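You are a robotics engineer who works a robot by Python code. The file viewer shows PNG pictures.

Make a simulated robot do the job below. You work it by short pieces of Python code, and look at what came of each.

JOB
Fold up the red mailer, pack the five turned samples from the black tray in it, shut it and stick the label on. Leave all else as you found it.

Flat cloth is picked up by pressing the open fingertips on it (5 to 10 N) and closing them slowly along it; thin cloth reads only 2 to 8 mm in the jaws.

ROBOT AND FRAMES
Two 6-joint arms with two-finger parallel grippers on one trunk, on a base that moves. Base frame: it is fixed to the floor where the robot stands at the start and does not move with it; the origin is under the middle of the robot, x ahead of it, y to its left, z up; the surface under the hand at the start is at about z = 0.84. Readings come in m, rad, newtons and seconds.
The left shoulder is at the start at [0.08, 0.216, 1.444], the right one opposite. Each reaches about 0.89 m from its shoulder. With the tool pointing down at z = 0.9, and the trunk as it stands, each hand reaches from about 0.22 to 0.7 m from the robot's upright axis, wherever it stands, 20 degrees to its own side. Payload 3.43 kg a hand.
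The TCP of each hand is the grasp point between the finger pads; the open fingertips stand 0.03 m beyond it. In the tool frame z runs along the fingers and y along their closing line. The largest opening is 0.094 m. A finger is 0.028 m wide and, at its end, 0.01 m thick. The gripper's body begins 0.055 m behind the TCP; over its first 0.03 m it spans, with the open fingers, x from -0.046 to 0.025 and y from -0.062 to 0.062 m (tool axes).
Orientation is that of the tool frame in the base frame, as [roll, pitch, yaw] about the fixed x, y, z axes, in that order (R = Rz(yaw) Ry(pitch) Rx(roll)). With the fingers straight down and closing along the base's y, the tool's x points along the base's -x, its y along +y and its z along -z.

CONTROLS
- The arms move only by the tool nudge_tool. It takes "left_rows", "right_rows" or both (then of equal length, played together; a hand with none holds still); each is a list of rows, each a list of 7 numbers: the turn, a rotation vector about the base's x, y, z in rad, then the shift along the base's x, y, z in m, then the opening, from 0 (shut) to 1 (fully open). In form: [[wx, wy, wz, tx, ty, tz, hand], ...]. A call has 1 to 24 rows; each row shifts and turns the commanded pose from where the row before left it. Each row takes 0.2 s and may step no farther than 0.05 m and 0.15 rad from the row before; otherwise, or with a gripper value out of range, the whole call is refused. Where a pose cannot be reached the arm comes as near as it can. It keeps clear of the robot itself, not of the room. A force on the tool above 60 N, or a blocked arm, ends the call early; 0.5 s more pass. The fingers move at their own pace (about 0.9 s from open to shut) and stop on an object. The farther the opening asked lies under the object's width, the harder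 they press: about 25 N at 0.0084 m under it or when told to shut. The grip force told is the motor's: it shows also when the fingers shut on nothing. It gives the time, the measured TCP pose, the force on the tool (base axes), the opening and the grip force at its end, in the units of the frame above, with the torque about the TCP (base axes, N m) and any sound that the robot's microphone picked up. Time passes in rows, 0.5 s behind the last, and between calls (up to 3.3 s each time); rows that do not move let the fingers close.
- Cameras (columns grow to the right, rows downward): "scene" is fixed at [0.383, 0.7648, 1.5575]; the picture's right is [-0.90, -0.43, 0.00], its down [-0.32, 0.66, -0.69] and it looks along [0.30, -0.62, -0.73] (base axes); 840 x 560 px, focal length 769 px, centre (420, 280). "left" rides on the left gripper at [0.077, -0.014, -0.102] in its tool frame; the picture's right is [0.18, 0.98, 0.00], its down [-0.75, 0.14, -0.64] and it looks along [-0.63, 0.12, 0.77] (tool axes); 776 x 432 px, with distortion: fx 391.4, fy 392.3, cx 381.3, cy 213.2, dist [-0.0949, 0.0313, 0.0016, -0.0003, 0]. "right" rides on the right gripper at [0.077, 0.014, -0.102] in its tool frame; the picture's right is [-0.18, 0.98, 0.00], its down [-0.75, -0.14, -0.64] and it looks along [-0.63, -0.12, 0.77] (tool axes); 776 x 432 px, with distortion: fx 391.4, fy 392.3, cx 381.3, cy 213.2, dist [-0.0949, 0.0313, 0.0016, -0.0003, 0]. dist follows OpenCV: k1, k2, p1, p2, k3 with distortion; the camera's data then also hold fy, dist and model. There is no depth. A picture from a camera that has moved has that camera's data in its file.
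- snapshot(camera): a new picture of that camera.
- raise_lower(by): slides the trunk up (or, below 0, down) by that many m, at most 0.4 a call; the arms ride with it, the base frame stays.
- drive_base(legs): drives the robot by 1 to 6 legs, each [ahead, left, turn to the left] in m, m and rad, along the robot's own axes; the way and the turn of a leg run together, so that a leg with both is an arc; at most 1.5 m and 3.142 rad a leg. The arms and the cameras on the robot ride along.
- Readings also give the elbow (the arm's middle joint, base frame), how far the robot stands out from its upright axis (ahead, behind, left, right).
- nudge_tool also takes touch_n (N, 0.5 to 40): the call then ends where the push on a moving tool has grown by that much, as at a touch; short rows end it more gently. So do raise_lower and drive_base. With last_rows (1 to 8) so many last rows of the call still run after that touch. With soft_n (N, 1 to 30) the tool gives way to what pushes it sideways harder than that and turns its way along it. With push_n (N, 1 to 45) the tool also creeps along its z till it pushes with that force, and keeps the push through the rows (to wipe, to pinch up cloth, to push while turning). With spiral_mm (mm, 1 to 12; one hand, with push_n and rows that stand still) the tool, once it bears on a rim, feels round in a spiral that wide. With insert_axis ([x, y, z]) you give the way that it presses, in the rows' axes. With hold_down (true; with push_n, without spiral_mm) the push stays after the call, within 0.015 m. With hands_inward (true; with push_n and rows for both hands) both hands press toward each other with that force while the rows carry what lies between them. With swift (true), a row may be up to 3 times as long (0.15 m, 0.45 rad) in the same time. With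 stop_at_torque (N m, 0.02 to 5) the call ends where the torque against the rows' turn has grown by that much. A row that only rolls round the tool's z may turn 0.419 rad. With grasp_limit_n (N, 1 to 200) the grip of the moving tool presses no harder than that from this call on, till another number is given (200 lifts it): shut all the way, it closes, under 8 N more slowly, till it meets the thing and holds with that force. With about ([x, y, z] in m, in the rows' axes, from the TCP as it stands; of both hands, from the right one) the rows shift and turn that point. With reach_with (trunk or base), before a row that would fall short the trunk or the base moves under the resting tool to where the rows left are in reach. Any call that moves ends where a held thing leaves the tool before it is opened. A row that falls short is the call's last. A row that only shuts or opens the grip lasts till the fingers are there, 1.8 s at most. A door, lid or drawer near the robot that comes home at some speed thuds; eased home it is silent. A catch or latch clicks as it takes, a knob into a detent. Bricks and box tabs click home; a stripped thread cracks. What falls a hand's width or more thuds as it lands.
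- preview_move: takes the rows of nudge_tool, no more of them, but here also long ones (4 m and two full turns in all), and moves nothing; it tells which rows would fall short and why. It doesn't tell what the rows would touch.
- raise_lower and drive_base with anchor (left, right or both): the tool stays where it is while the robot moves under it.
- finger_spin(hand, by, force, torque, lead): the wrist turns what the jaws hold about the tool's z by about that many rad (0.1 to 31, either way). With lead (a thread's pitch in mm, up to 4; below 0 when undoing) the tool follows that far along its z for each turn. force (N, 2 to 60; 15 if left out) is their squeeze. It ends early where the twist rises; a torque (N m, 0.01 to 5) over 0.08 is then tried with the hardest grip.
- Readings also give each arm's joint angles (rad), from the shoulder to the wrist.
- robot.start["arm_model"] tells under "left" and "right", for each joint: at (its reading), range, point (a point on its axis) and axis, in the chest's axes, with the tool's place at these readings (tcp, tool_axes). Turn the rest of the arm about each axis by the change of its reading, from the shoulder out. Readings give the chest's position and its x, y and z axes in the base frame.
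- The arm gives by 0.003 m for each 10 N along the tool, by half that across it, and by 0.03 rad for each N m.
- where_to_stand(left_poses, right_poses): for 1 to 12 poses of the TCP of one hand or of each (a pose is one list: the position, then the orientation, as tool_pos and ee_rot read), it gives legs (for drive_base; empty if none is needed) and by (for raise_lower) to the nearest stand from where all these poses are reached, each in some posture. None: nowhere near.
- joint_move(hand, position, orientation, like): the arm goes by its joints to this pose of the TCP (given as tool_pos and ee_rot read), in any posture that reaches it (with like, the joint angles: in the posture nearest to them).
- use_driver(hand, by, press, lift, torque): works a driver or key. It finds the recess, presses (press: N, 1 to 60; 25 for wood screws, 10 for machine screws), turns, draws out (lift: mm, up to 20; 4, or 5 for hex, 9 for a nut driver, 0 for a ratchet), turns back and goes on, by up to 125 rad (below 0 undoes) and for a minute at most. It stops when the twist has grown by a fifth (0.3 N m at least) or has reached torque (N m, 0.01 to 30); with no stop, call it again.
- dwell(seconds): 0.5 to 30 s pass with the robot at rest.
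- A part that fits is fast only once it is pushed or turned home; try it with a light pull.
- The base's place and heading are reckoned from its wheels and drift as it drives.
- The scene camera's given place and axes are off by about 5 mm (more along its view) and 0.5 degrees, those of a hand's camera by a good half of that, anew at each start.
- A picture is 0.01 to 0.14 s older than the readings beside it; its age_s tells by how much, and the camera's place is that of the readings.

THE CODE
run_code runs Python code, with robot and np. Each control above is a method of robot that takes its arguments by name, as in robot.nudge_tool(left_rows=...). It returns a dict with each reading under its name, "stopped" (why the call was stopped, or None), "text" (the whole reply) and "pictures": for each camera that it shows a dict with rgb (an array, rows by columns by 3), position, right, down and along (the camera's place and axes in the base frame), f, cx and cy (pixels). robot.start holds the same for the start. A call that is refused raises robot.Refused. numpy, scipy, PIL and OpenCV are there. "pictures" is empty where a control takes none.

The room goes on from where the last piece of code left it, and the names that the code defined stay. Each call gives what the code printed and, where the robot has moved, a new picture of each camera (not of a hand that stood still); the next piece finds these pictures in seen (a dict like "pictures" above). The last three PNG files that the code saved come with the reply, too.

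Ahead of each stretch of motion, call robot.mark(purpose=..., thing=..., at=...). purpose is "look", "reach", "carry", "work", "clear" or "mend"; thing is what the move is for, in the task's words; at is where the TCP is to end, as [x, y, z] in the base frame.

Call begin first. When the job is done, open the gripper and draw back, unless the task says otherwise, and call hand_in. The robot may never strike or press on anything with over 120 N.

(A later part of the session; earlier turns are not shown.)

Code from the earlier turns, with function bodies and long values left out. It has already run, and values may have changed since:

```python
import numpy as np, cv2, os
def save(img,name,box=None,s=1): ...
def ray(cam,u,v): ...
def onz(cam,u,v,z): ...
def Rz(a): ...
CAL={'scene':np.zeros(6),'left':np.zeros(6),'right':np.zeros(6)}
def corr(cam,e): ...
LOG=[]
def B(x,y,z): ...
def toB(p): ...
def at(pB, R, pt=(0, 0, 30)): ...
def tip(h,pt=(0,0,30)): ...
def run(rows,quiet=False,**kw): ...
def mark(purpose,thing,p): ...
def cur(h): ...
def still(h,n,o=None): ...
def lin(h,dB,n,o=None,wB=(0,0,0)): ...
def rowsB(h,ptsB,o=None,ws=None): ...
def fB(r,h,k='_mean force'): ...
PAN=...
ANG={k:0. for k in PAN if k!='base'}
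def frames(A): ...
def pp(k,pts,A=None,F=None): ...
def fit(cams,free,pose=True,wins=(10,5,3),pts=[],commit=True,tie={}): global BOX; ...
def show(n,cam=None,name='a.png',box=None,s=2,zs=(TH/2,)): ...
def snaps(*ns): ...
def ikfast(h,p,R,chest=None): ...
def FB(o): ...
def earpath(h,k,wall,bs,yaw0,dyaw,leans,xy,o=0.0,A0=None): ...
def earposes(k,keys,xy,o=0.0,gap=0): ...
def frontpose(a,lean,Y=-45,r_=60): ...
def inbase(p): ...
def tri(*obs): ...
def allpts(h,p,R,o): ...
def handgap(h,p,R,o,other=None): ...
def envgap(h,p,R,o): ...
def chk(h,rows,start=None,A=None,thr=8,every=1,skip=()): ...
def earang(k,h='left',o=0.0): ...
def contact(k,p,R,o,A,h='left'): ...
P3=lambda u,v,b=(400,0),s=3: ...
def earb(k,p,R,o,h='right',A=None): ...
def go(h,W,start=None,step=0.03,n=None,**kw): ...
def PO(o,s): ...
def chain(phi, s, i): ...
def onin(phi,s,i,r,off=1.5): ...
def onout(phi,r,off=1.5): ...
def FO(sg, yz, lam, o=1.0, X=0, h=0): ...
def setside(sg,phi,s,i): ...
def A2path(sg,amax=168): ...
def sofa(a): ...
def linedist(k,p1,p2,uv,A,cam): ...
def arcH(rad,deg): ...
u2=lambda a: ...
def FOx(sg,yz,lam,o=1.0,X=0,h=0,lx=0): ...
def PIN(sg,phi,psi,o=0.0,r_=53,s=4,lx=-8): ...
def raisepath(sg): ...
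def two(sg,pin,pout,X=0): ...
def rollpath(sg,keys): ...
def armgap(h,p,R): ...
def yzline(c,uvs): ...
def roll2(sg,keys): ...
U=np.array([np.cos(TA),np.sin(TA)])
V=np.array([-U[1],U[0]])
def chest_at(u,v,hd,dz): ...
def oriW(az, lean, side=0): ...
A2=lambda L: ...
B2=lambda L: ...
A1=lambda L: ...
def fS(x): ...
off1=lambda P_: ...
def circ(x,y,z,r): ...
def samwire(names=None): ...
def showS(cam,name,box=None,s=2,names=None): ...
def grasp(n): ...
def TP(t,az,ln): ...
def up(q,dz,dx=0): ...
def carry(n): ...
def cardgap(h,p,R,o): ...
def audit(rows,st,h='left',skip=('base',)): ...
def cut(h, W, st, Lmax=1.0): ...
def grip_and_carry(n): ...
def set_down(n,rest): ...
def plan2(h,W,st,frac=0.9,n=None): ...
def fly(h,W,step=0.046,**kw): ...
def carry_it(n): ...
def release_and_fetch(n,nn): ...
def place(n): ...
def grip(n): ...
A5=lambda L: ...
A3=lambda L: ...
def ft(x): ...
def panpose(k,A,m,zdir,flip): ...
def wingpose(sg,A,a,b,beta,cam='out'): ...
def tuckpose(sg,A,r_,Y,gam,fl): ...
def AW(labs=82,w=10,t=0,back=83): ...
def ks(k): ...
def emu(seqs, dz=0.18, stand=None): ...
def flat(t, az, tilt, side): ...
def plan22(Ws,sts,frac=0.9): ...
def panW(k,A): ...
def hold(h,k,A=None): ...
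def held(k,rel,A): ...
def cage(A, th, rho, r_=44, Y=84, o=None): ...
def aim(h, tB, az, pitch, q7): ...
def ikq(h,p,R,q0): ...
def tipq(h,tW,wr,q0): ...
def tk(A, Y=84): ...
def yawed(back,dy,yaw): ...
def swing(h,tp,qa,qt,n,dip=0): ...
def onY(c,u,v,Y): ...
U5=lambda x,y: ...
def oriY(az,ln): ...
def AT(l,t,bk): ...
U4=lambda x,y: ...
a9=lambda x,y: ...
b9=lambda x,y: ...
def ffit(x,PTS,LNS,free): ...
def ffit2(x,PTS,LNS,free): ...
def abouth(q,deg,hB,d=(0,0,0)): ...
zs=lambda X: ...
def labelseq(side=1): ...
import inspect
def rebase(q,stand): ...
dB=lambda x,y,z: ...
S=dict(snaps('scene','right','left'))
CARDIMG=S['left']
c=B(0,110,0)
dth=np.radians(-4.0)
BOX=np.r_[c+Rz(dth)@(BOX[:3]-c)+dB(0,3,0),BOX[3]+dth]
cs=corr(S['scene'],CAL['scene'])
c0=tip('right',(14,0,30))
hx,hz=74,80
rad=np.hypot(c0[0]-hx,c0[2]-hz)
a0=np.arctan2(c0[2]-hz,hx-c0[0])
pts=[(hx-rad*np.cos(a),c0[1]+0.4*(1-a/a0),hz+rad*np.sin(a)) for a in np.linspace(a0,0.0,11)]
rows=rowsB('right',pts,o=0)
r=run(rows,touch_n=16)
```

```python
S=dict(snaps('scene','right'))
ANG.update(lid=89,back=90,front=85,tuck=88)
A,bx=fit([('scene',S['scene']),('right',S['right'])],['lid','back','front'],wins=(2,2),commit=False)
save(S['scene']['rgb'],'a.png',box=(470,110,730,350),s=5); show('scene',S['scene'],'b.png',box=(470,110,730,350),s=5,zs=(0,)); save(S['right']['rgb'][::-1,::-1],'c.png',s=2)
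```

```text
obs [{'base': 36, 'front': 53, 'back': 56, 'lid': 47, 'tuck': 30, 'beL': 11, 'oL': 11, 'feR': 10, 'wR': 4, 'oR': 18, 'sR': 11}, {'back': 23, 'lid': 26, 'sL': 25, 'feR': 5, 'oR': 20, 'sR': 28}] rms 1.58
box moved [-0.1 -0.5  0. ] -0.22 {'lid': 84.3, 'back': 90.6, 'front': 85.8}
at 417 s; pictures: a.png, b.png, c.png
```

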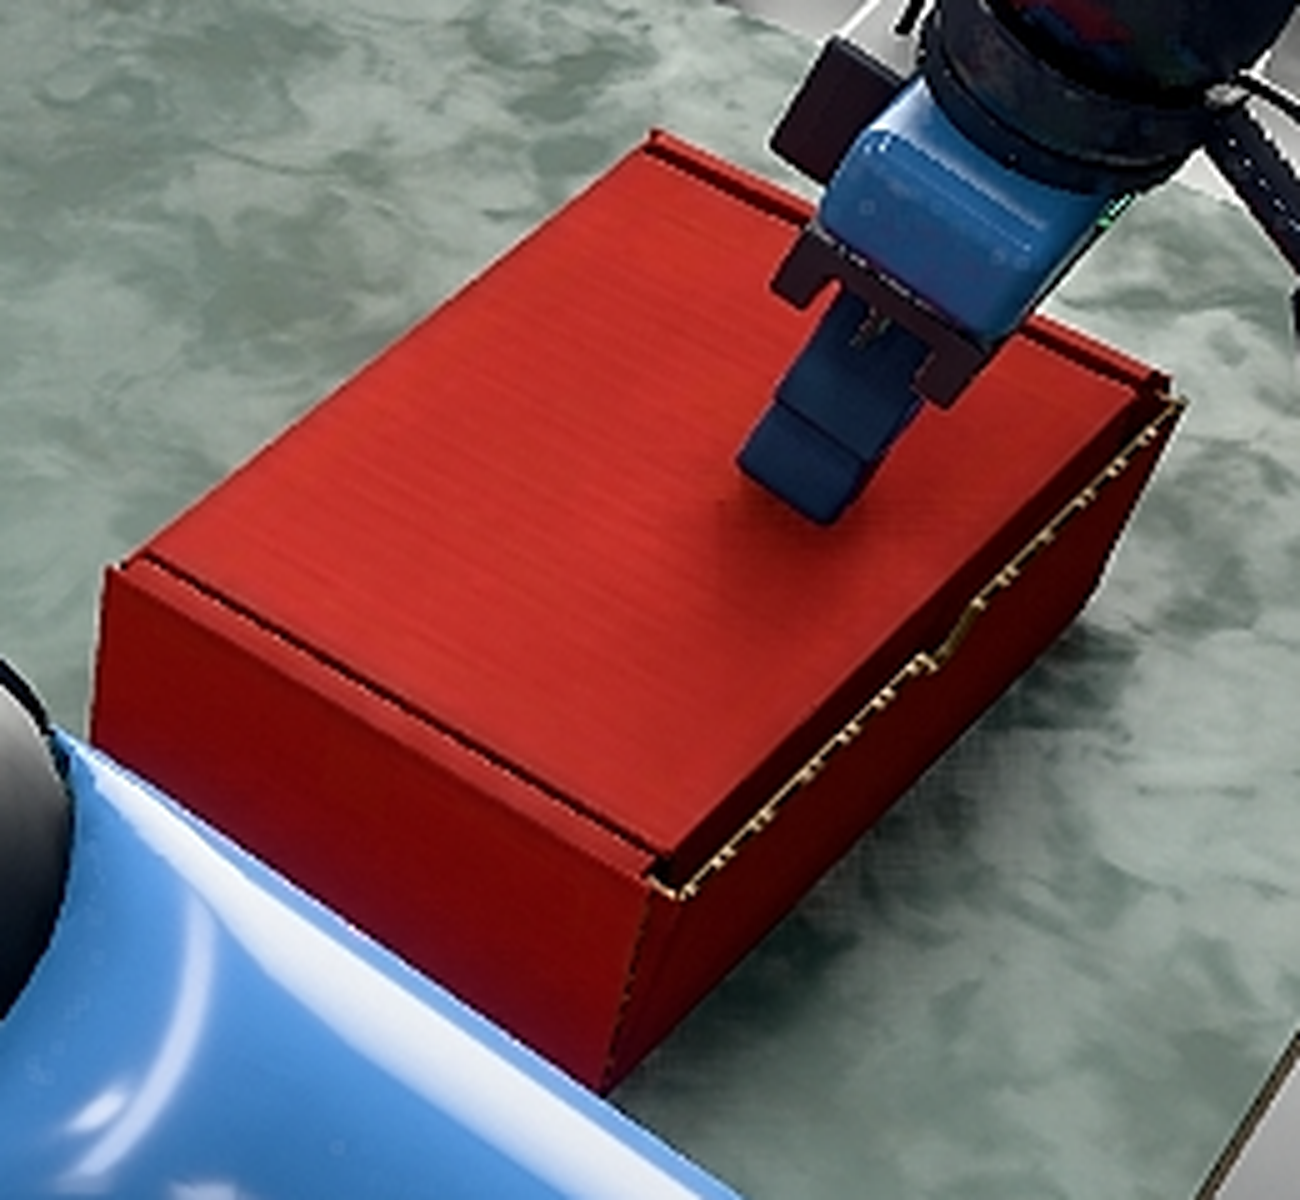

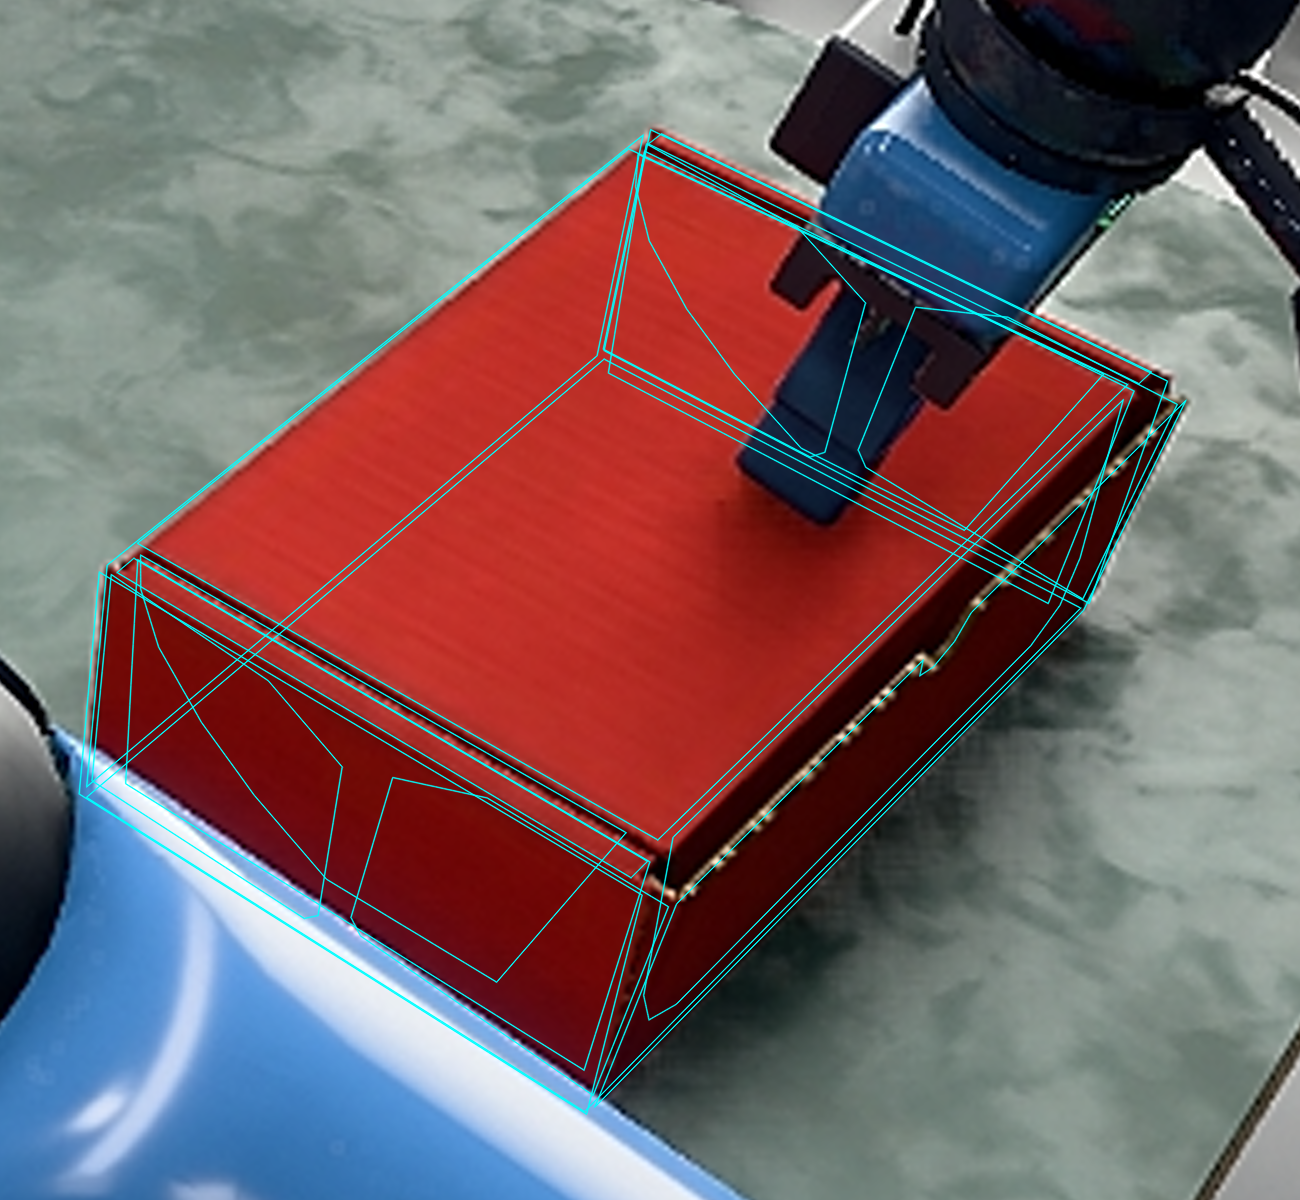

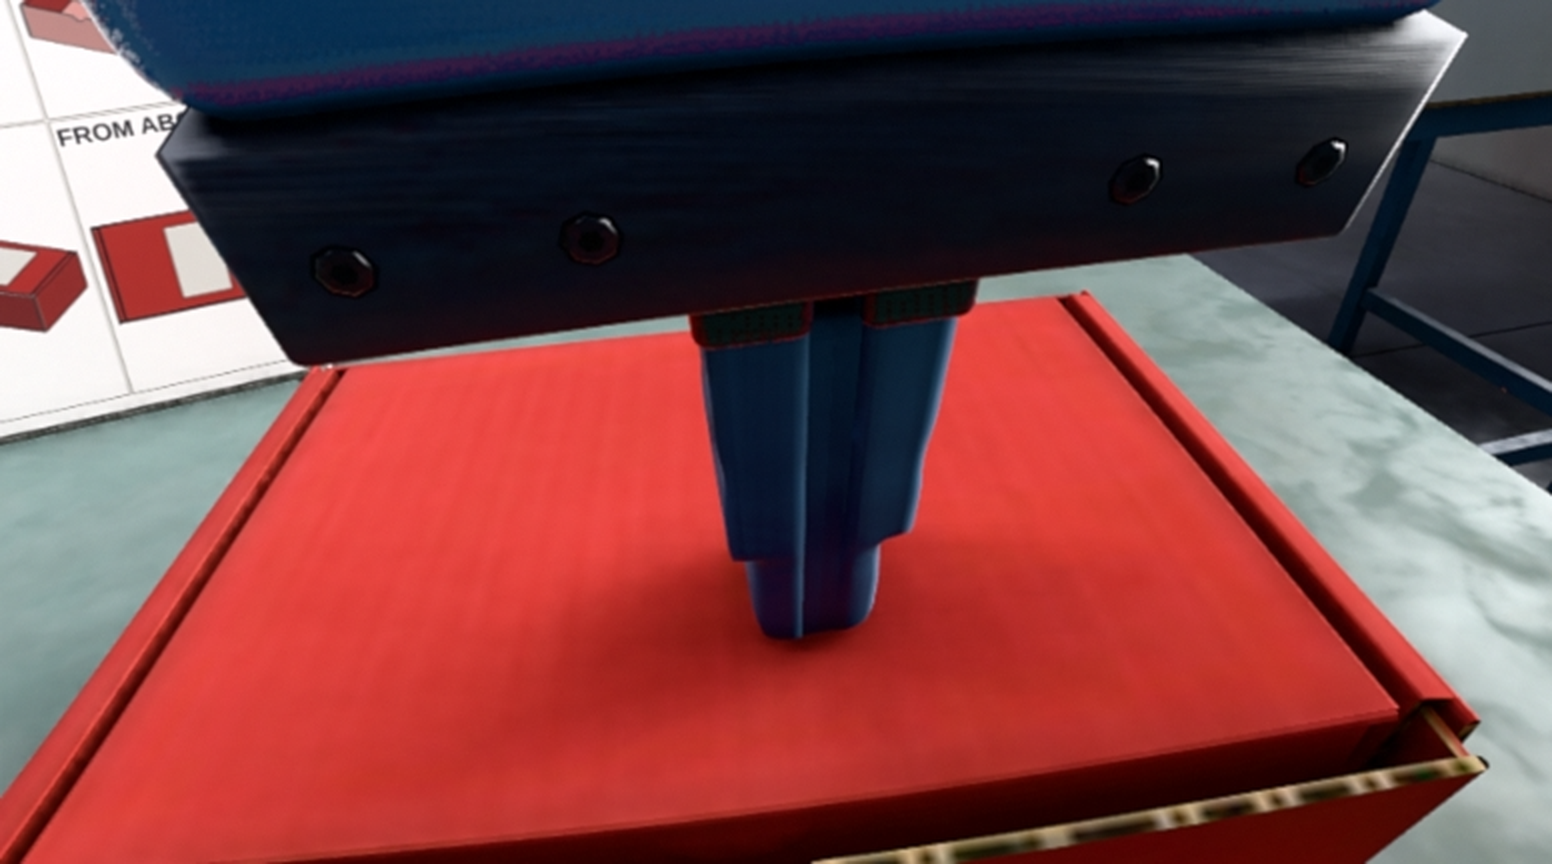

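```python
rows=lin('right',(0,0,-7),4,0); rows['right_rows']+=still('right',2,0)['right_rows']
mark('work','lid of the red mailer',cur('right')[0]+[0,0,-0.006])
r=run(rows,touch_n=6); print(tip('right',(14,0,30)).round(1),fB(r,'right'))
S=dict(snaps('scene','right'))
save(S['scene']['rgb'],'a.png',box=(470,110,730,350),s=5)
```

```text
stopped: stopped in row 6 (right hand): the force on the tool changed by as much as was asked; the commanded pose now lies on the row's line, as far along as the tool got | clock 418.9
left tipB [111.7 421.6 284.6] zB [ 0.932 -0.097 -0.348] yB [ 0.347 -0.033  0.937] F_B [ 0.9 -1.5  0. ] T_B [0.02 0.01 0.01] open 0.0283 grip 0.1
right tipB [-29.2 -16.5  80.7] zB [ 0.243  0.021 -0.97 ] yB [-0.081  0.997  0.001] F_B [ 0.4 -0.1  2.1] T_B [-0.01  0.01  0.01] open 0.0 grip 19.8
  > left_mean force: [0.61, 0.24, 0.03]
  > right_mean force: [0.48, 0.1, 6.74]
  > right joints allow a turn about the tool's z of: [2.967, -2.967]
  > stopped in row 6 (right hand): the force on the tool changed by as much as was asked; the commanded pose now lies on the row's line, as far along as the tool got
[-42.8 -17.6  77.3] [0.43 0.23 6.74]
at 419 s; pictures: scene, right, a.png
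```

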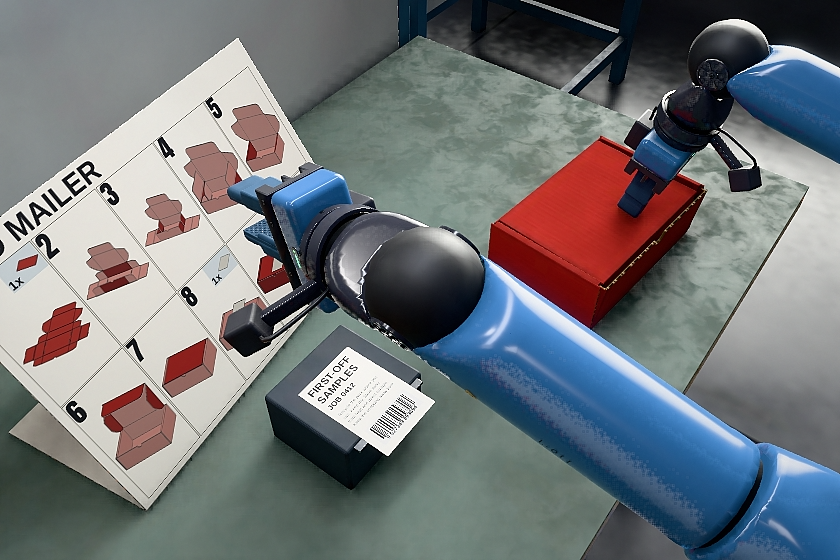

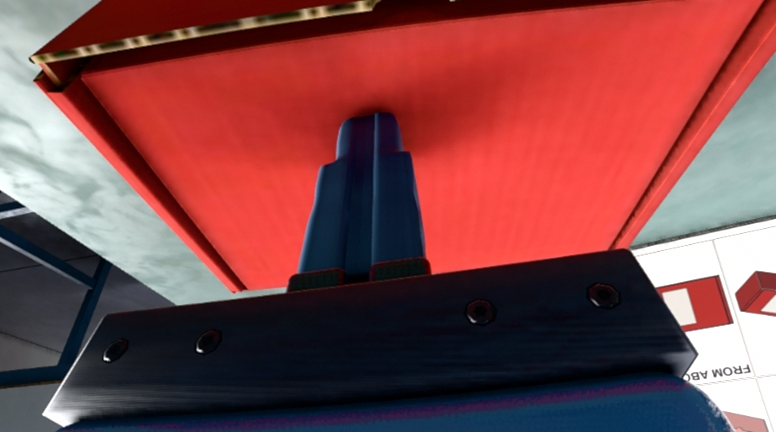

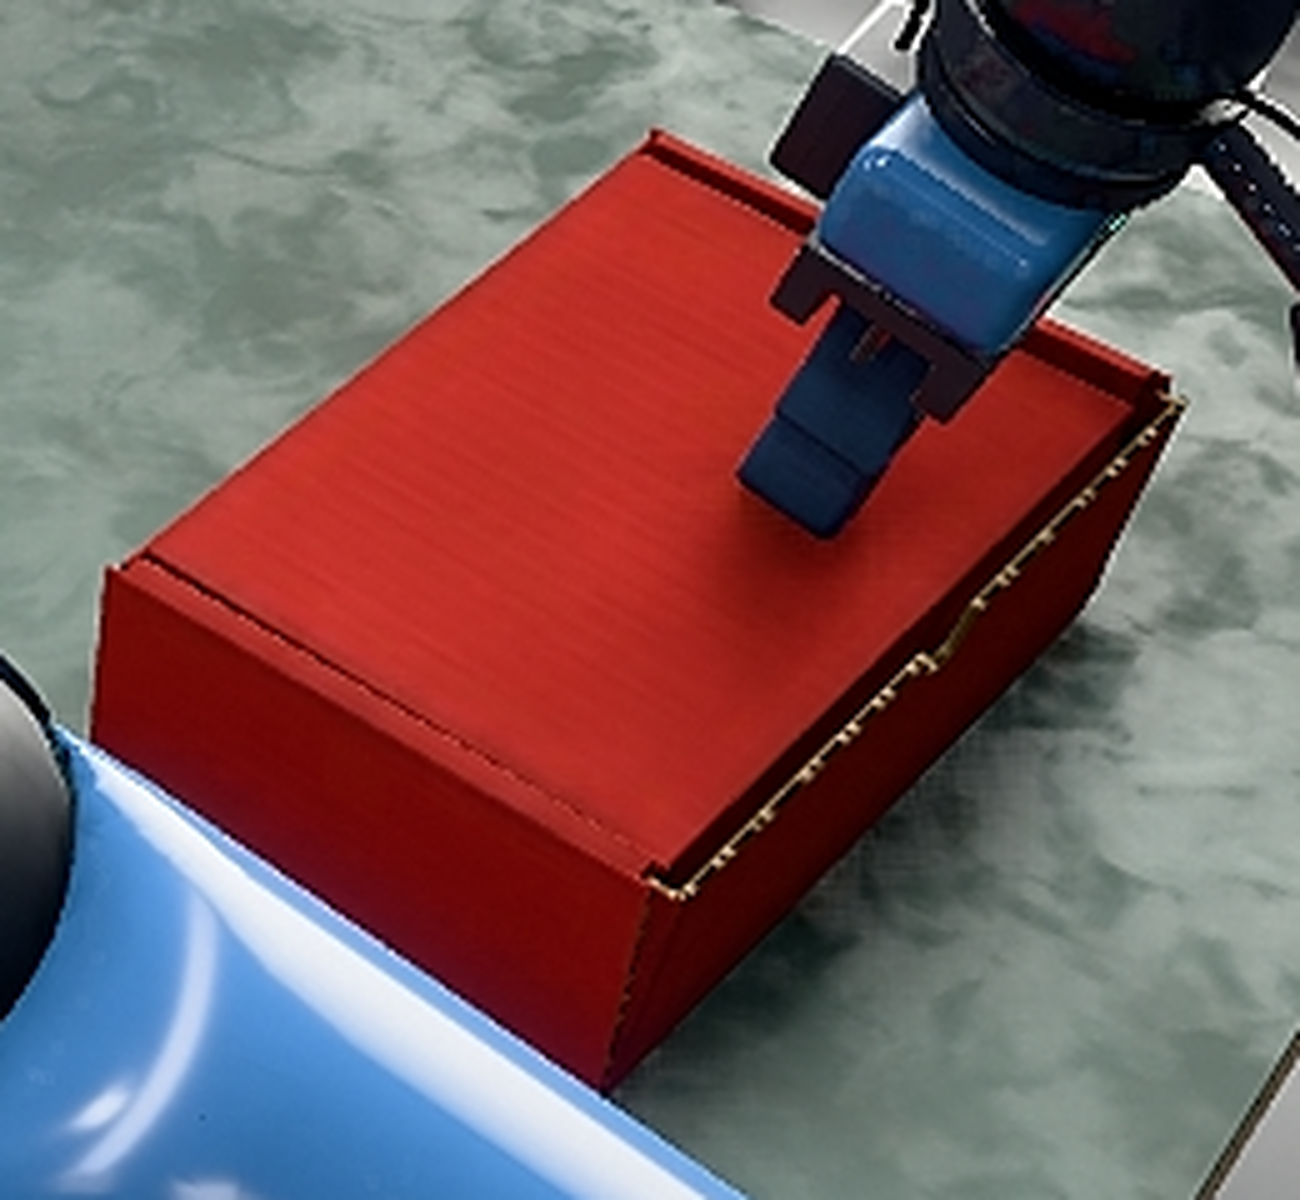

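```python
rows=rowsB('right',[(0,0,0),(0,0,3),(0,0,9),(0.5,0,17),(1,0,24)],o=0)
mark('clear','lid of the red mailer',cur('right')[0]+[0,0,0.024])
r=run(rows); print(tip('right',(14,0,30)).round(1))
S=dict(snaps('scene','right'))
save(S['scene']['rgb'],'a.png',box=(470,110,730,350),s=5)
```

```text
stopped: None | clock 420.0
left tipB [112.6 421.5 285.1] zB [ 0.932 -0.097 -0.348] yB [ 0.347 -0.034  0.937] F_B [ 0.  -0.4  1.2] T_B [ 0.02 -0.    0.  ] open 0.0283 grip 0.0
right tipB [-27.6 -15.9 105.9] zB [ 0.244  0.021 -0.97 ] yB [-0.08   0.997  0.001] F_B [-0.4  0.1  0.5] T_B [ 0.03 -0.02  0.02] open 0.0 grip 19.7
  > right joints allow a turn about the tool's z of: [2.967, -2.967]
[-41.2 -16.9 102.4]
at 420 s; pictures: scene, right, a.png
```

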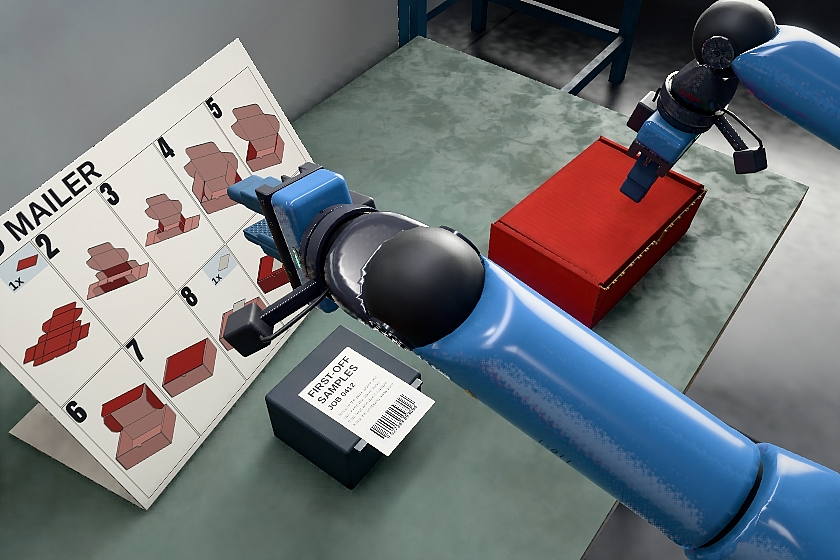

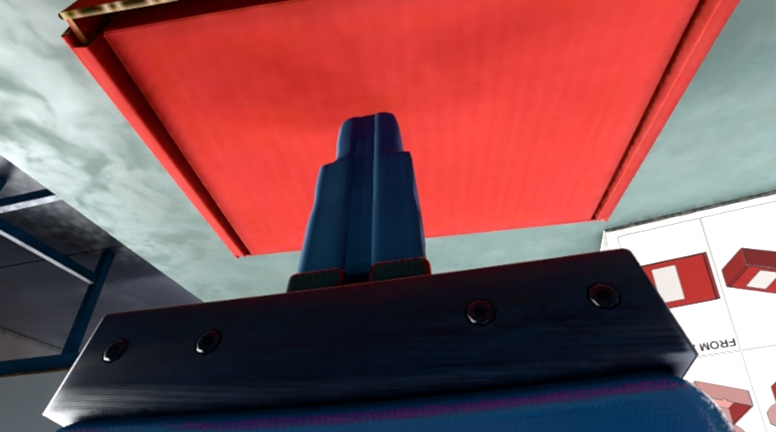

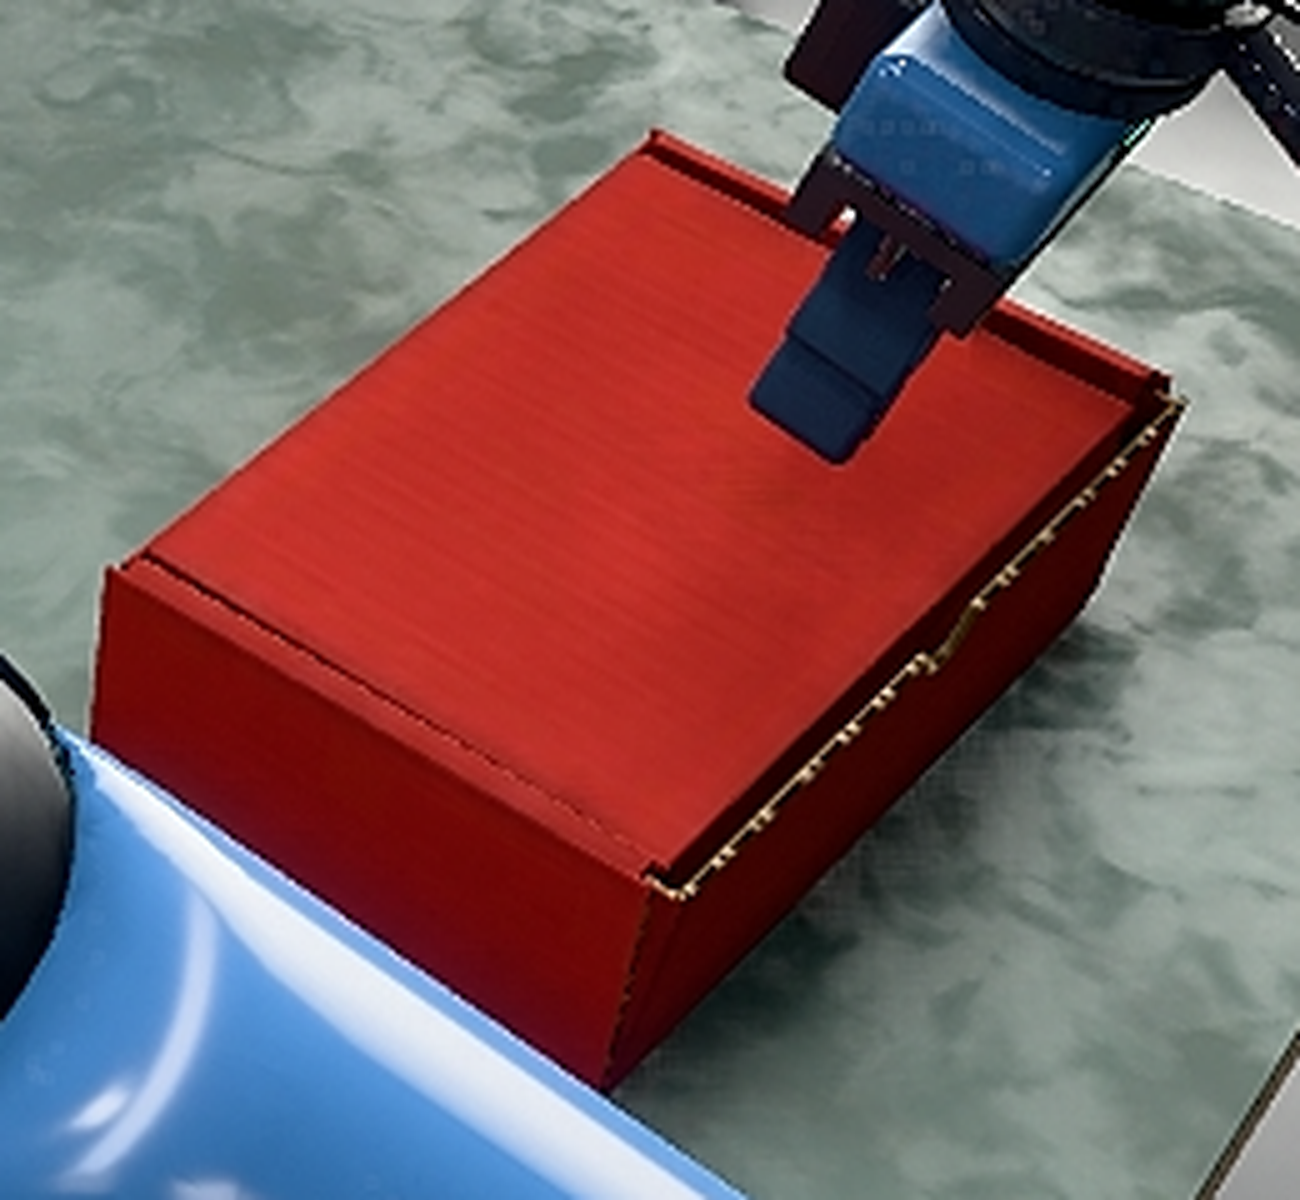

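```python
cs=corr(S['scene'],CAL['scene']); cr=corr(S['right'],CAL['right'])
for nm,uv,z in [('front top L',(680,893),78.5),('front top R',(1180,402),78.5),('sideL front outer',(648,883),81),('sideL back outer',(108,568),81),('sideR back outer',(655,129),81),('sideR front outer',(1168,378),81),('lid FL',(673,866),76),('lid FR',(1133,408),76),('lid BL',(146,548),81)]:
    print(nm,toB(onz(cs,470+uv[0]/5-0.5,110+uv[1]/5-0.5,0.84+z/1000)).round(1))
for nm,uv,z in [('front top R',(64,13),78.5),('sideR front outer',(62,38),81),('sideR back outer',(239,259),81),('sideL back outer',(606,221),81),('lid FR',(104,30),76)]:
    print('R',nm,toB(onz(cr,*uv,0.84+z/1000)).round(1))
save(S['scene']['rgb'],'a.png',box=(255,315,445,500),s=6)
save(np.rot90(CARDIMG['rgb'][20:200,110:290]),'b.png',s=6)
save(S['scene']['rgb'],'c.png',box=(200,180,370,360),s=6)
```

```text
front top L [-83.5 112.3  78.5]
front top R [ -83.9 -115.7   78.5]
sideL front outer [-77.4 116.7  81. ]
sideL back outer [ 76.5 118.2  81. ]
sideR back outer [  76.4 -118.8   81. ]
sideR front outer [ -78.  -118.9   81. ]
lid FL [-76.8 104.1  76. ]
lid FR [ -75.3 -108.6   76. ]
lid BL [ 74.1 106.4  81. ]
R front top R [ -79.8 -116.6   78.5]
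R sideR front outer [ -72.9 -121.7   81. ]
R sideR back outer [  85.4 -119.5   81. ]
R sideL back outer [ 81.9 119.4  81. ]
R lid FR [ -71.  -108.9   76. ]
at 420 s; pictures: a.png, b.png, c.png
```

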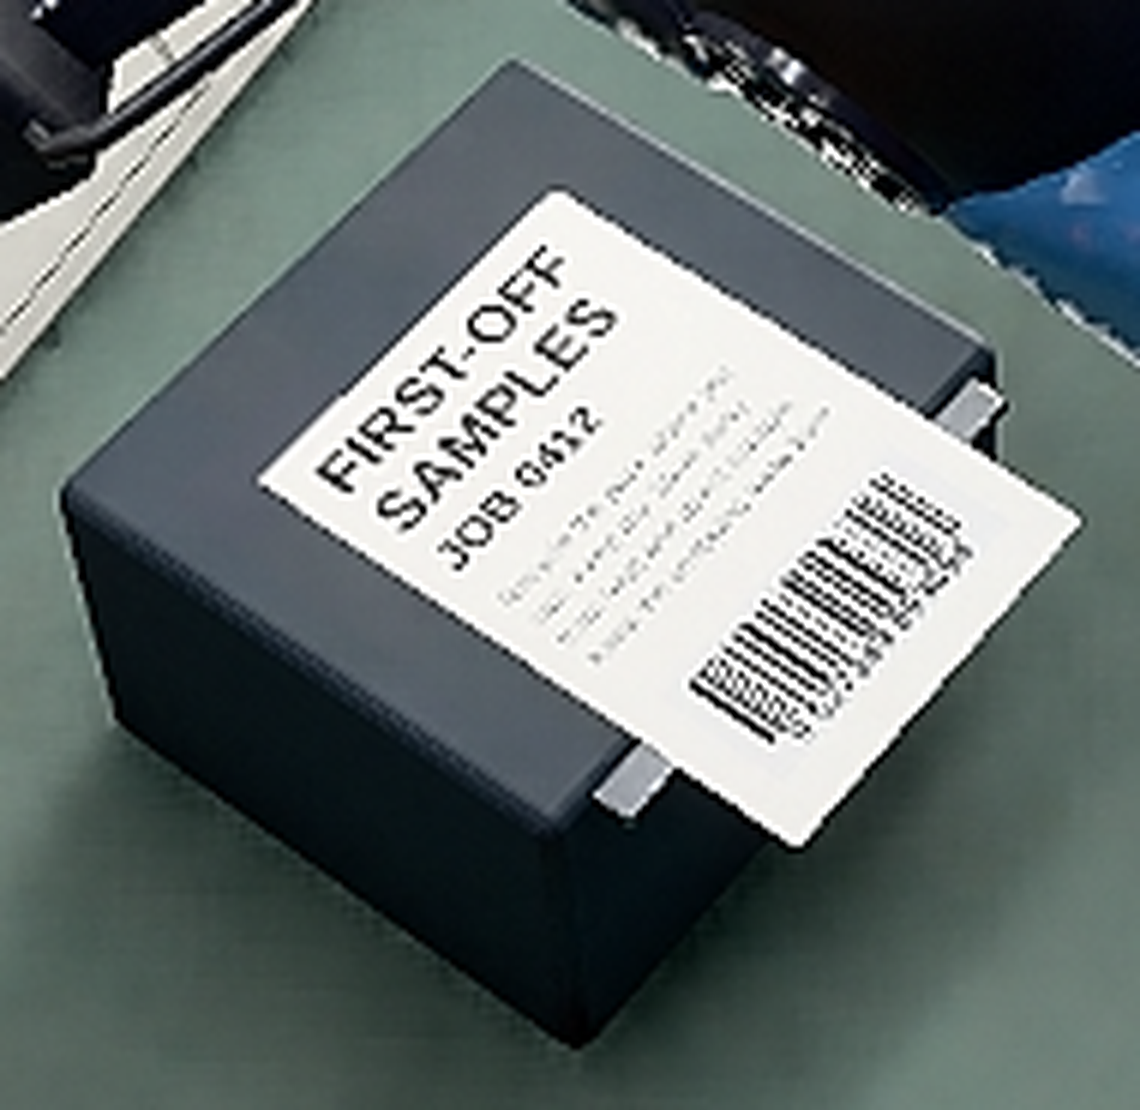

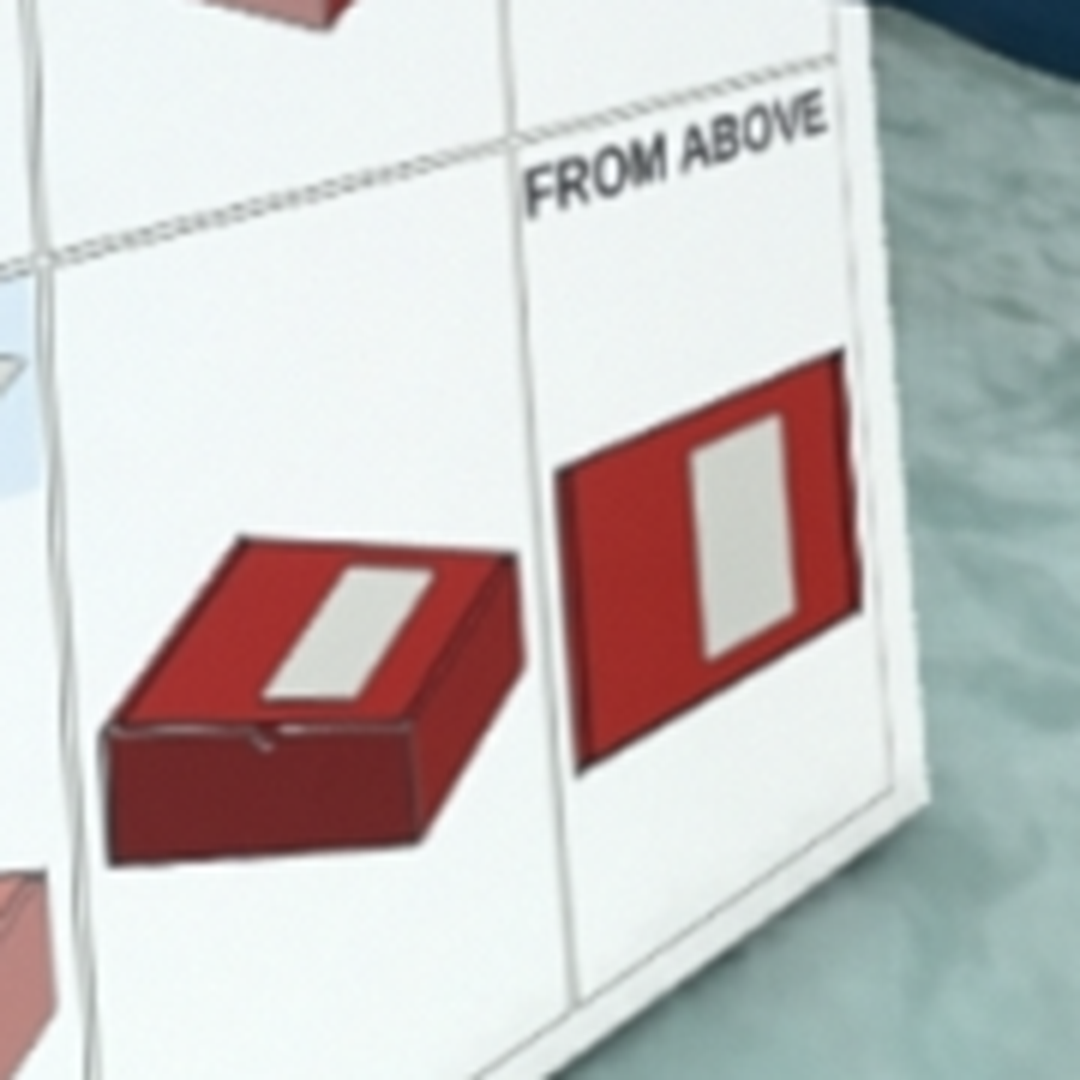

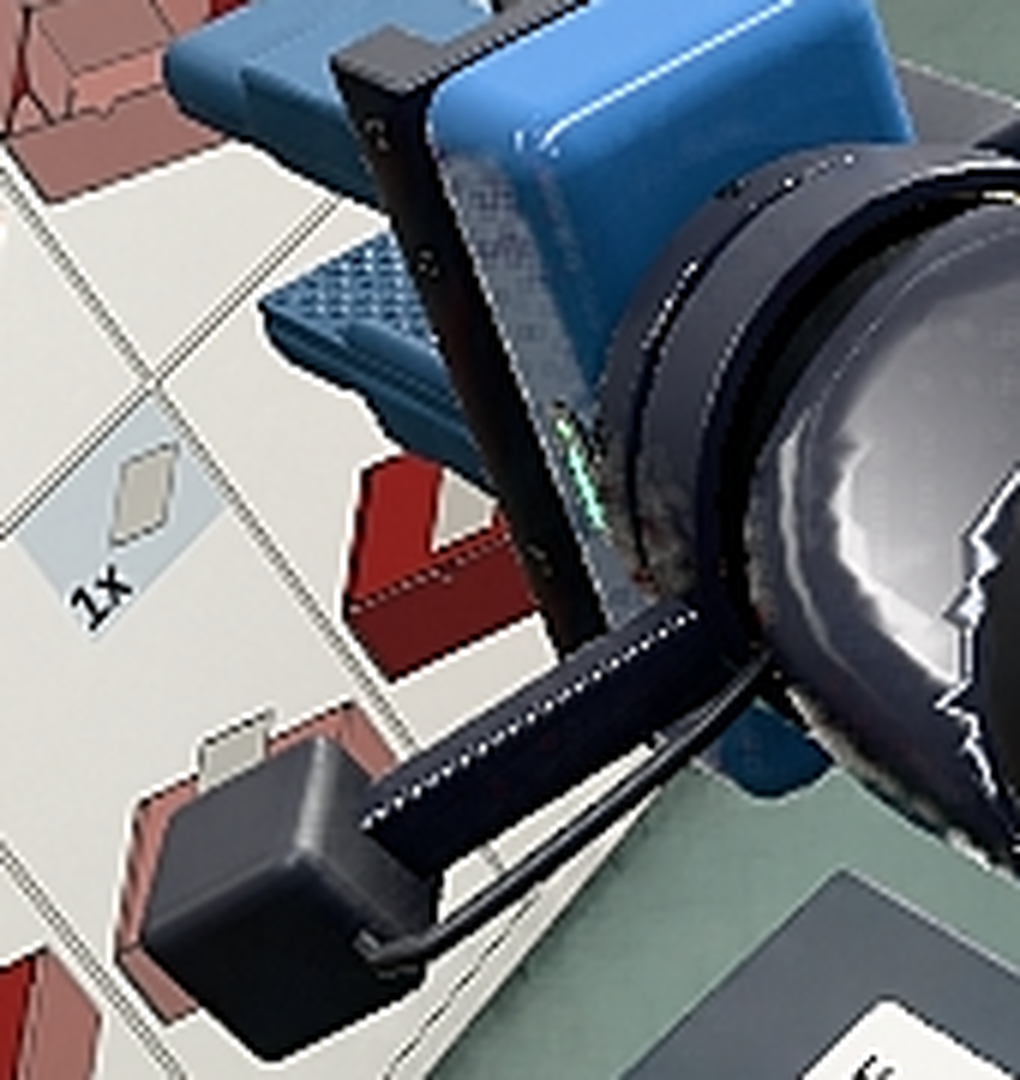

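```python
import cv2
cl=corr(CARDIMG,CAL['left'])
def back(uv):  # from rotated crop to picture pixel
    x,y=uv[0]/6,uv[1]/6; return (110+180-y-0.5,20+x-0.5)
def nrm(uv):
    d=np.array(ray(cl,*back(uv))); d=d[-1] if d.ndim>1 else d
    return [d@np.array(cl['right'])/(d@np.array(cl['along'])),d@np.array(cl['down'])/(d@np.array(cl['along']))]
src=np.float32([nrm(p) for p in [(557,468),(843,349),(861,606),(579,773)]]); dst=np.float32([(78,119.5),(78,-119.5),(-78,-119.5),(-78,119.5)])
H=cv2.getPerspectiveTransform(src,dst); L=cv2.perspectiveTransform(np.float32([[nrm(p) for p in [(689,450),(780,413),(796,611),(708,662)]]]),H)[0]
print(L.round(1),L.mean(0))
P=lambda uv,z: onz(cs,255+uv[0]/6-0.5,315+uv[1]/6-0.5,z)
for z in (0.912,0.916,0.92):
    C=np.array([P(uv,z) for uv in [(256,483),(558,186),(1086,521),(796,853)]]); print(z,C.round(4).tolist(),[round(np.linalg.norm(C[i]-C[(i+1)%4])*1000,1) for i in range(4)])
    d=(C[0]+C[1]-C[2]-C[3]); print(' az',np.degrees(np.arctan2(d[1],d[0])).round(2),'end',((C[2]+C[3])/2).round(4), 'peel',((P((632,817),z)-(C[2]+C[3])/2)@d/np.linalg.norm(d)*1000).round(1),((P((1005,400),z)-(C[2]+C[3])/2)@d/np.linalg.norm(d)*1000).round(1))
b=P((578,1050),0.84); print('foot',b, [ (z,(P((548,838),z)-b).round(4)) for z in (0.91,0.915,0.92)])
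b=P((116,720),0.84); print('foot',b, [ (z,(P((58,495),z)-b).round(4)) for z in (0.91,0.915,0.92)])
```

```text
[[ 58.4  21.3]
 [ 56.8 -57.2]
 [-59.1 -59. ]
 [-59.5  18.2]] [ -0.8326 -19.1549]
0.912 [[0.6814, 0.4194, 0.912], [0.6671, 0.3426, 0.912], [0.5533, 0.3653, 0.912], [0.5678, 0.4414, 0.912]] [np.float64(78.1), np.float64(116.1), np.float64(77.5), np.float64(115.7)]
 az -11.09 end [0.5605 0.4033 0.912 ] peel 24.5 25.6
0.916 [[0.6796, 0.4215, 0.916], [0.6653, 0.3452, 0.916], [0.5522, 0.3677, 0.916], [0.5666, 0.4433, 0.916]] [np.float64(77.7), np.float64(115.4), np.float64(77.0), np.float64(115.0)]
 az -11.09 end [0.5594 0.4055 0.916 ] peel 24.4 25.5
0.92 [[0.6777, 0.4236, 0.92], [0.6635, 0.3478, 0.92], [0.5511, 0.3701, 0.92], [0.5655, 0.4453, 0.92]] [np.float64(77.2), np.float64(114.6), np.float64(76.5), np.float64(114.3)]
 az -11.09 end [0.5583 0.4077 0.92  ] peel 24.2 25.3
foot [0.6047 0.4553 0.84  ] [(0.91, array([ 0.0002, -0.0001,  0.07  ])), (0.915, array([-0.0016,  0.0023,  0.075 ])), (0.92, array([-0.0033,  0.0046,  0.08  ]))]
foot [0.7106 0.4356 0.84  ] [(0.91, array([ 0.0003, -0.0007,  0.07  ])), (0.915, array([-0.0022,  0.0018,  0.075 ])), (0.92, array([-0.0048,  0.0043,  0.08  ]))]
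at 420 s; pictures: none, as the robot has not moved
```

```python
LEND=np.array([0.5607,0.4030,0.9115]); DAZ=-11.0; DU=np.array([np.cos(np.radians(DAZ)),np.sin(np.radians(DAZ)),0]); BYAW=np.degrees(BOX[3])
def labelseq2(t0=4,t1=13):
    mid=(LEND-0.08*DU+B(-50,-19,120))/2+[0,0,0.04]
    return [flat(LEND-0.06*DU+[0,0,0.01],DAZ,t0+4,1),flat(LEND+0.018*DU,DAZ,t0,1),flat(LEND-0.02*DU+[0,0,0.035],DAZ,t0+4,1),flat(mid,DAZ,t1,1),flat(B(-42,-19,125),BYAW,t1,1),flat(B(-40,-19,100),BYAW,t1,1),flat(B(-80,-19,105),BYAW,t1,1)]
LS=labelseq2(); res=[]
Ropts={(az,ln):[at((x,-19,82),oriY(az,ln)) for x in (50,-45)] for az in (0,30,60) for ln in (8,20,32)}
for u in (-0.25,-0.2,-0.15,-0.1):
  for v in (0.1,0.15,0.2,0.25,0.3):
    for hd in (-11,-22):
      for dz in (-0.12,-0.16,-0.2,-0.24,-0.28):
        ch=chest_at(u,v,hd,dz); K=[ikfast('left',*q,chest=ch) for q in LS]
        if max(k['D'] for k in K)>0.66 or min(k['D'] for k in K)<0.36: continue
        m6=min(k['q6'] for k in K); m5=max(abs(k['q5']) for k in K); m7=max(abs(k['q7']) for k in K)
        ok=[o for o,L in Ropts.items() if all((lambda k:k['D']<0.668 and k['q6']<1.93)(ikfast('right',*q,chest=ch)) for q in L)]
        if m6>0.36 and m7<2.7 and ok: res.append((round(m6,2),round(m5,2),round(m7,2),round(min(k['up'] for k in K),2),(u,v,hd,dz),ok))
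for x in sorted(res,key=lambda x:(-x[4][3],-x[0]))[:50]: print(*x)
```

```text
0.45 1.11 2.66 -1.68 (-0.15, 0.15, -11, -0.16) [(0, 32), (30, 20), (30, 32), (60, 32)]
0.39 1.1 2.67 -1.55 (-0.2, 0.15, -11, -0.16) [(0, 20), (0, 32), (30, 20), (30, 32), (60, 20), (60, 32)]
0.37 0.99 2.55 -1.67 (-0.2, 0.2, -22, -0.16) [(0, 20), (0, 32), (30, 20), (30, 32), (60, 20), (60, 32)]
0.56 1.09 2.63 -1.49 (-0.25, 0.1, -22, -0.2) [(30, 32)]
0.54 1.04 2.57 -1.52 (-0.2, 0.1, -11, -0.2) [(0, 20), (0, 32), (30, 20), (30, 32), (60, 20), (60, 32)]
0.48 1.07 2.62 -1.39 (-0.25, 0.1, -11, -0.2) [(0, 20), (0, 32), (30, 20), (30, 32), (60, 32)]
0.48 0.94 2.49 -1.48 (-0.25, 0.15, -22, -0.2) [(0, 32), (30, 32)]
0.46 0.87 2.42 -1.51 (-0.2, 0.15, -11, -0.2) [(0, 32), (30, 32), (60, 32)]
0.41 0.89 2.44 -1.39 (-0.25, 0.15, -11, -0.2) [(0, 20), (0, 32), (30, 20), (30, 32), (60, 20), (60, 32)]
0.41 0.82 2.29 -1.52 (-0.25, 0.2, -22, -0.2) [(0, 32), (30, 32)]
0.39 0.87 2.19 -1.56 (-0.2, 0.2, -11, -0.2) [(0, 32), (30, 32), (60, 32)]
0.37 0.97 2.03 -1.69 (-0.2, 0.25, -22, -0.2) [(0, 20), (0, 32), (30, 20), (30, 32), (60, 32)]
0.56 0.78 2.3 -1.43 (-0.25, 0.15, -22, -0.24) [(0, 32), (30, 32)]
0.54 0.89 2.41 -1.33 (-0.25, 0.1, -11, -0.24) [(0, 20), (0, 32), (30, 20), (30, 32), (60, 32)]
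0.5 0.76 2.12 -1.49 (-0.25, 0.2, -22, -0.24) [(0, 32), (30, 32)]
0.49 0.71 2.24 -1.36 (-0.25, 0.15, -11, -0.24) [(0, 20), (0, 32), (30, 20), (30, 32), (60, 32)]
0.49 0.81 2.04 -1.53 (-0.2, 0.2, -11, -0.24) [(0, 32), (30, 32)]
0.46 0.86 1.89 -1.52 (-0.25, 0.25, -22, -0.24) [(0, 32), (30, 32)]
0.46 0.98 1.61 -1.67 (-0.2, 0.3, -22, -0.24) [(0, 32), (30, 32), (60, 32)]
0.45 0.9 1.79 -1.55 (-0.2, 0.25, -11, -0.24) [(0, 32), (30, 32)]
0.44 0.76 2.03 -1.4 (-0.25, 0.2, -11, -0.24) [(0, 32), (30, 32), (60, 32)]
0.44 0.94 1.61 -1.53 (-0.25, 0.3, -22, -0.24) [(0, 20), (0, 32), (30, 32)]
0.44 0.98 1.52 -1.56 (-0.2, 0.3, -11, -0.24) [(0, 32), (30, 32)]
0.41 0.86 1.78 -1.42 (-0.25, 0.25, -11, -0.24) [(0, 32), (30, 32), (60, 32)]
0.4 0.96 1.53 -1.43 (-0.25, 0.3, -11, -0.24) [(0, 32), (30, 32), (60, 32)]
0.62 0.76 2.26 -1.26 (-0.25, 0.1, -11, -0.28) [(0, 32), (30, 32), (60, 32)]
0.58 0.61 2.1 -1.32 (-0.25, 0.15, -11, -0.28) [(0, 32), (30, 32), (60, 32)]
0.57 0.81 1.81 -1.47 (-0.25, 0.25, -22, -0.28) [(0, 20), (0, 32), (30, 32)]
0.56 0.89 1.6 -1.48 (-0.25, 0.3, -22, -0.28) [(0, 32), (30, 32)]
0.55 0.71 1.93 -1.35 (-0.25, 0.2, -11, -0.28) [(0, 32), (30, 32)]
0.53 0.81 1.73 -1.38 (-0.25, 0.25, -11, -0.28) [(0, 32), (30, 32)]
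0.52 0.89 1.54 -1.38 (-0.25, 0.3, -11, -0.28) [(0, 32), (30, 32)]
at 420 s; pictures: none, as the robot has not moved
```

```python
uv=sorted({(round(float(np.array(r['robot x, y, heading'][:2])@U[:2]),2),round(float(np.array(r['robot x, y, heading'][:2])@V[:2]),2),round(np.degrees(r['robot x, y, heading'][2]))) for r in LOG if 'robot x, y, heading' in r}); print(uv)
STAND=(-0.21,0.13,-11,-0.20); ch=chest_at(*STAND)
for az,ln in [(0,28),(35,28),(50,30)]:
    Rr=oriY(az,ln); hov=at((55,-35,150),Rr,(14,0,30)); pr=[at((x,-19,79),Rr,(14,0,30)) for x in (48,0,-45)]
    Lout=flat(B(-150,0,150),BYAW,20,1)
    seq={'left':LS+[Lout,Lout],'right':[hov]*5+[pr[0],pr[0],pr[1],pr[2]]}
    print(az,ln,emu(seq,stand=STAND)); print('  ',[{a:round(float(b),2) for a,b in ikfast('right',*q,chest=ch).items() if a in('D','q6','q7','q5')} for q in [hov]+pr])
    print('   gap',[handgap('left',*l,0.1,other=(*q,0.0)) for l,q in zip(seq['left'],seq['right'])])
for q in LS: print({a:round(float(b),2) for a,b in ikfast('left',*q,chest=ch).items()})
```

```text
[(-0.01, 0.33, -23), (-0.01, 0.33, -22), (-0.01, 0.38, -19), (0.0, 0.0, 0)]
0 28 left hand would fall short: row 8 (row 8: the arm would meet the other arm; short by 0.056 m and 0.07 rad; another posture of the arm reaches the last pose; with reach_with the robot looks for a place from which the rows are in reach)
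   [{'D': 0.59, 'q5': -0.18, 'q6': 1.73, 'q7': 0.31}, {'D': 0.6, 'q5': -0.19, 'q6': 1.59, 'q7': 0.37}, {'D': 0.56, 'q5': -0.21, 'q6': 1.7, 'q7': 0.37}, {'D': 0.52, 'q5': -0.23, 'q6': 1.8, 'q7': 0.39}]
   gap [357.1, 355.1, 345.8, 154.2, 36.4, 6.9, 18.1, 1.4, 1.3]
35 28 every row is in reach
   [{'D': 0.59, 'q5': 0.15, 'q6': 1.72, 'q7': -0.27}, {'D': 0.6, 'q5': 0.14, 'q6': 1.58, 'q7': -0.26}, {'D': 0.55, 'q5': 0.13, 'q6': 1.69, 'q7': -0.22}, {'D': 0.51, 'q5': 0.11, 'q6': 1.78, 'q7': -0.19}]
   gap [399.8, 382.1, 379.3, 211.0, 58.0, 33.0, 40.2, 53.4, 21.2]
50 30 every row is in reach
   [{'D': 0.6, 'q5': 0.3, 'q6': 1.73, 'q7': -0.52}, {'D': 0.6, 'q5': 0.29, 'q6': 1.58, 'q7': -0.54}, {'D': 0.56, 'q5': 0.28, 'q6': 1.69, 'q7': -0.48}, {'D': 0.51, 'q5': 0.27, 'q6': 1.78, 'q7': -0.44}]
   gap [406.9, 389.3, 385.8, 218.9, 81.2, 34.7, 58.4, 66.8, 28.0]
{'D': 0.45, 'el': 1.91, 'q5': -0.81, 'q6': 0.67, 'q7': -2.33, 'az': 0.47, 'up': -1.47}
{'D': 0.52, 'el': 1.62, 'q5': -0.95, 'q6': 0.48, 'q7': -2.49, 'az': 0.39, 'up': -1.29}
{'D': 0.47, 'el': 1.86, 'q5': -0.7, 'q6': 0.68, 'q7': -2.21, 'az': 0.42, 'up': -1.35}
{'D': 0.38, 'el': 2.18, 'q5': 0.19, 'q6': 0.83, 'q7': -1.41, 'az': -0.14, 'up': -1.48}
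{'D': 0.47, 'el': 1.87, 'q5': 0.65, 'q6': 0.87, 'q7': -1.0, 'az': -0.59, 'up': -1.26}
{'D': 0.48, 'el': 1.81, 'q5': 0.69, 'q6': 0.81, 'q7': -0.94, 'az': -0.58, 'up': -1.28}
{'D': 0.45, 'el': 1.94, 'q5': 0.71, 'q6': 0.87, 'q7': -0.93, 'az': -0.64, 'up': -1.36}
at 420 s; pictures: scene
```

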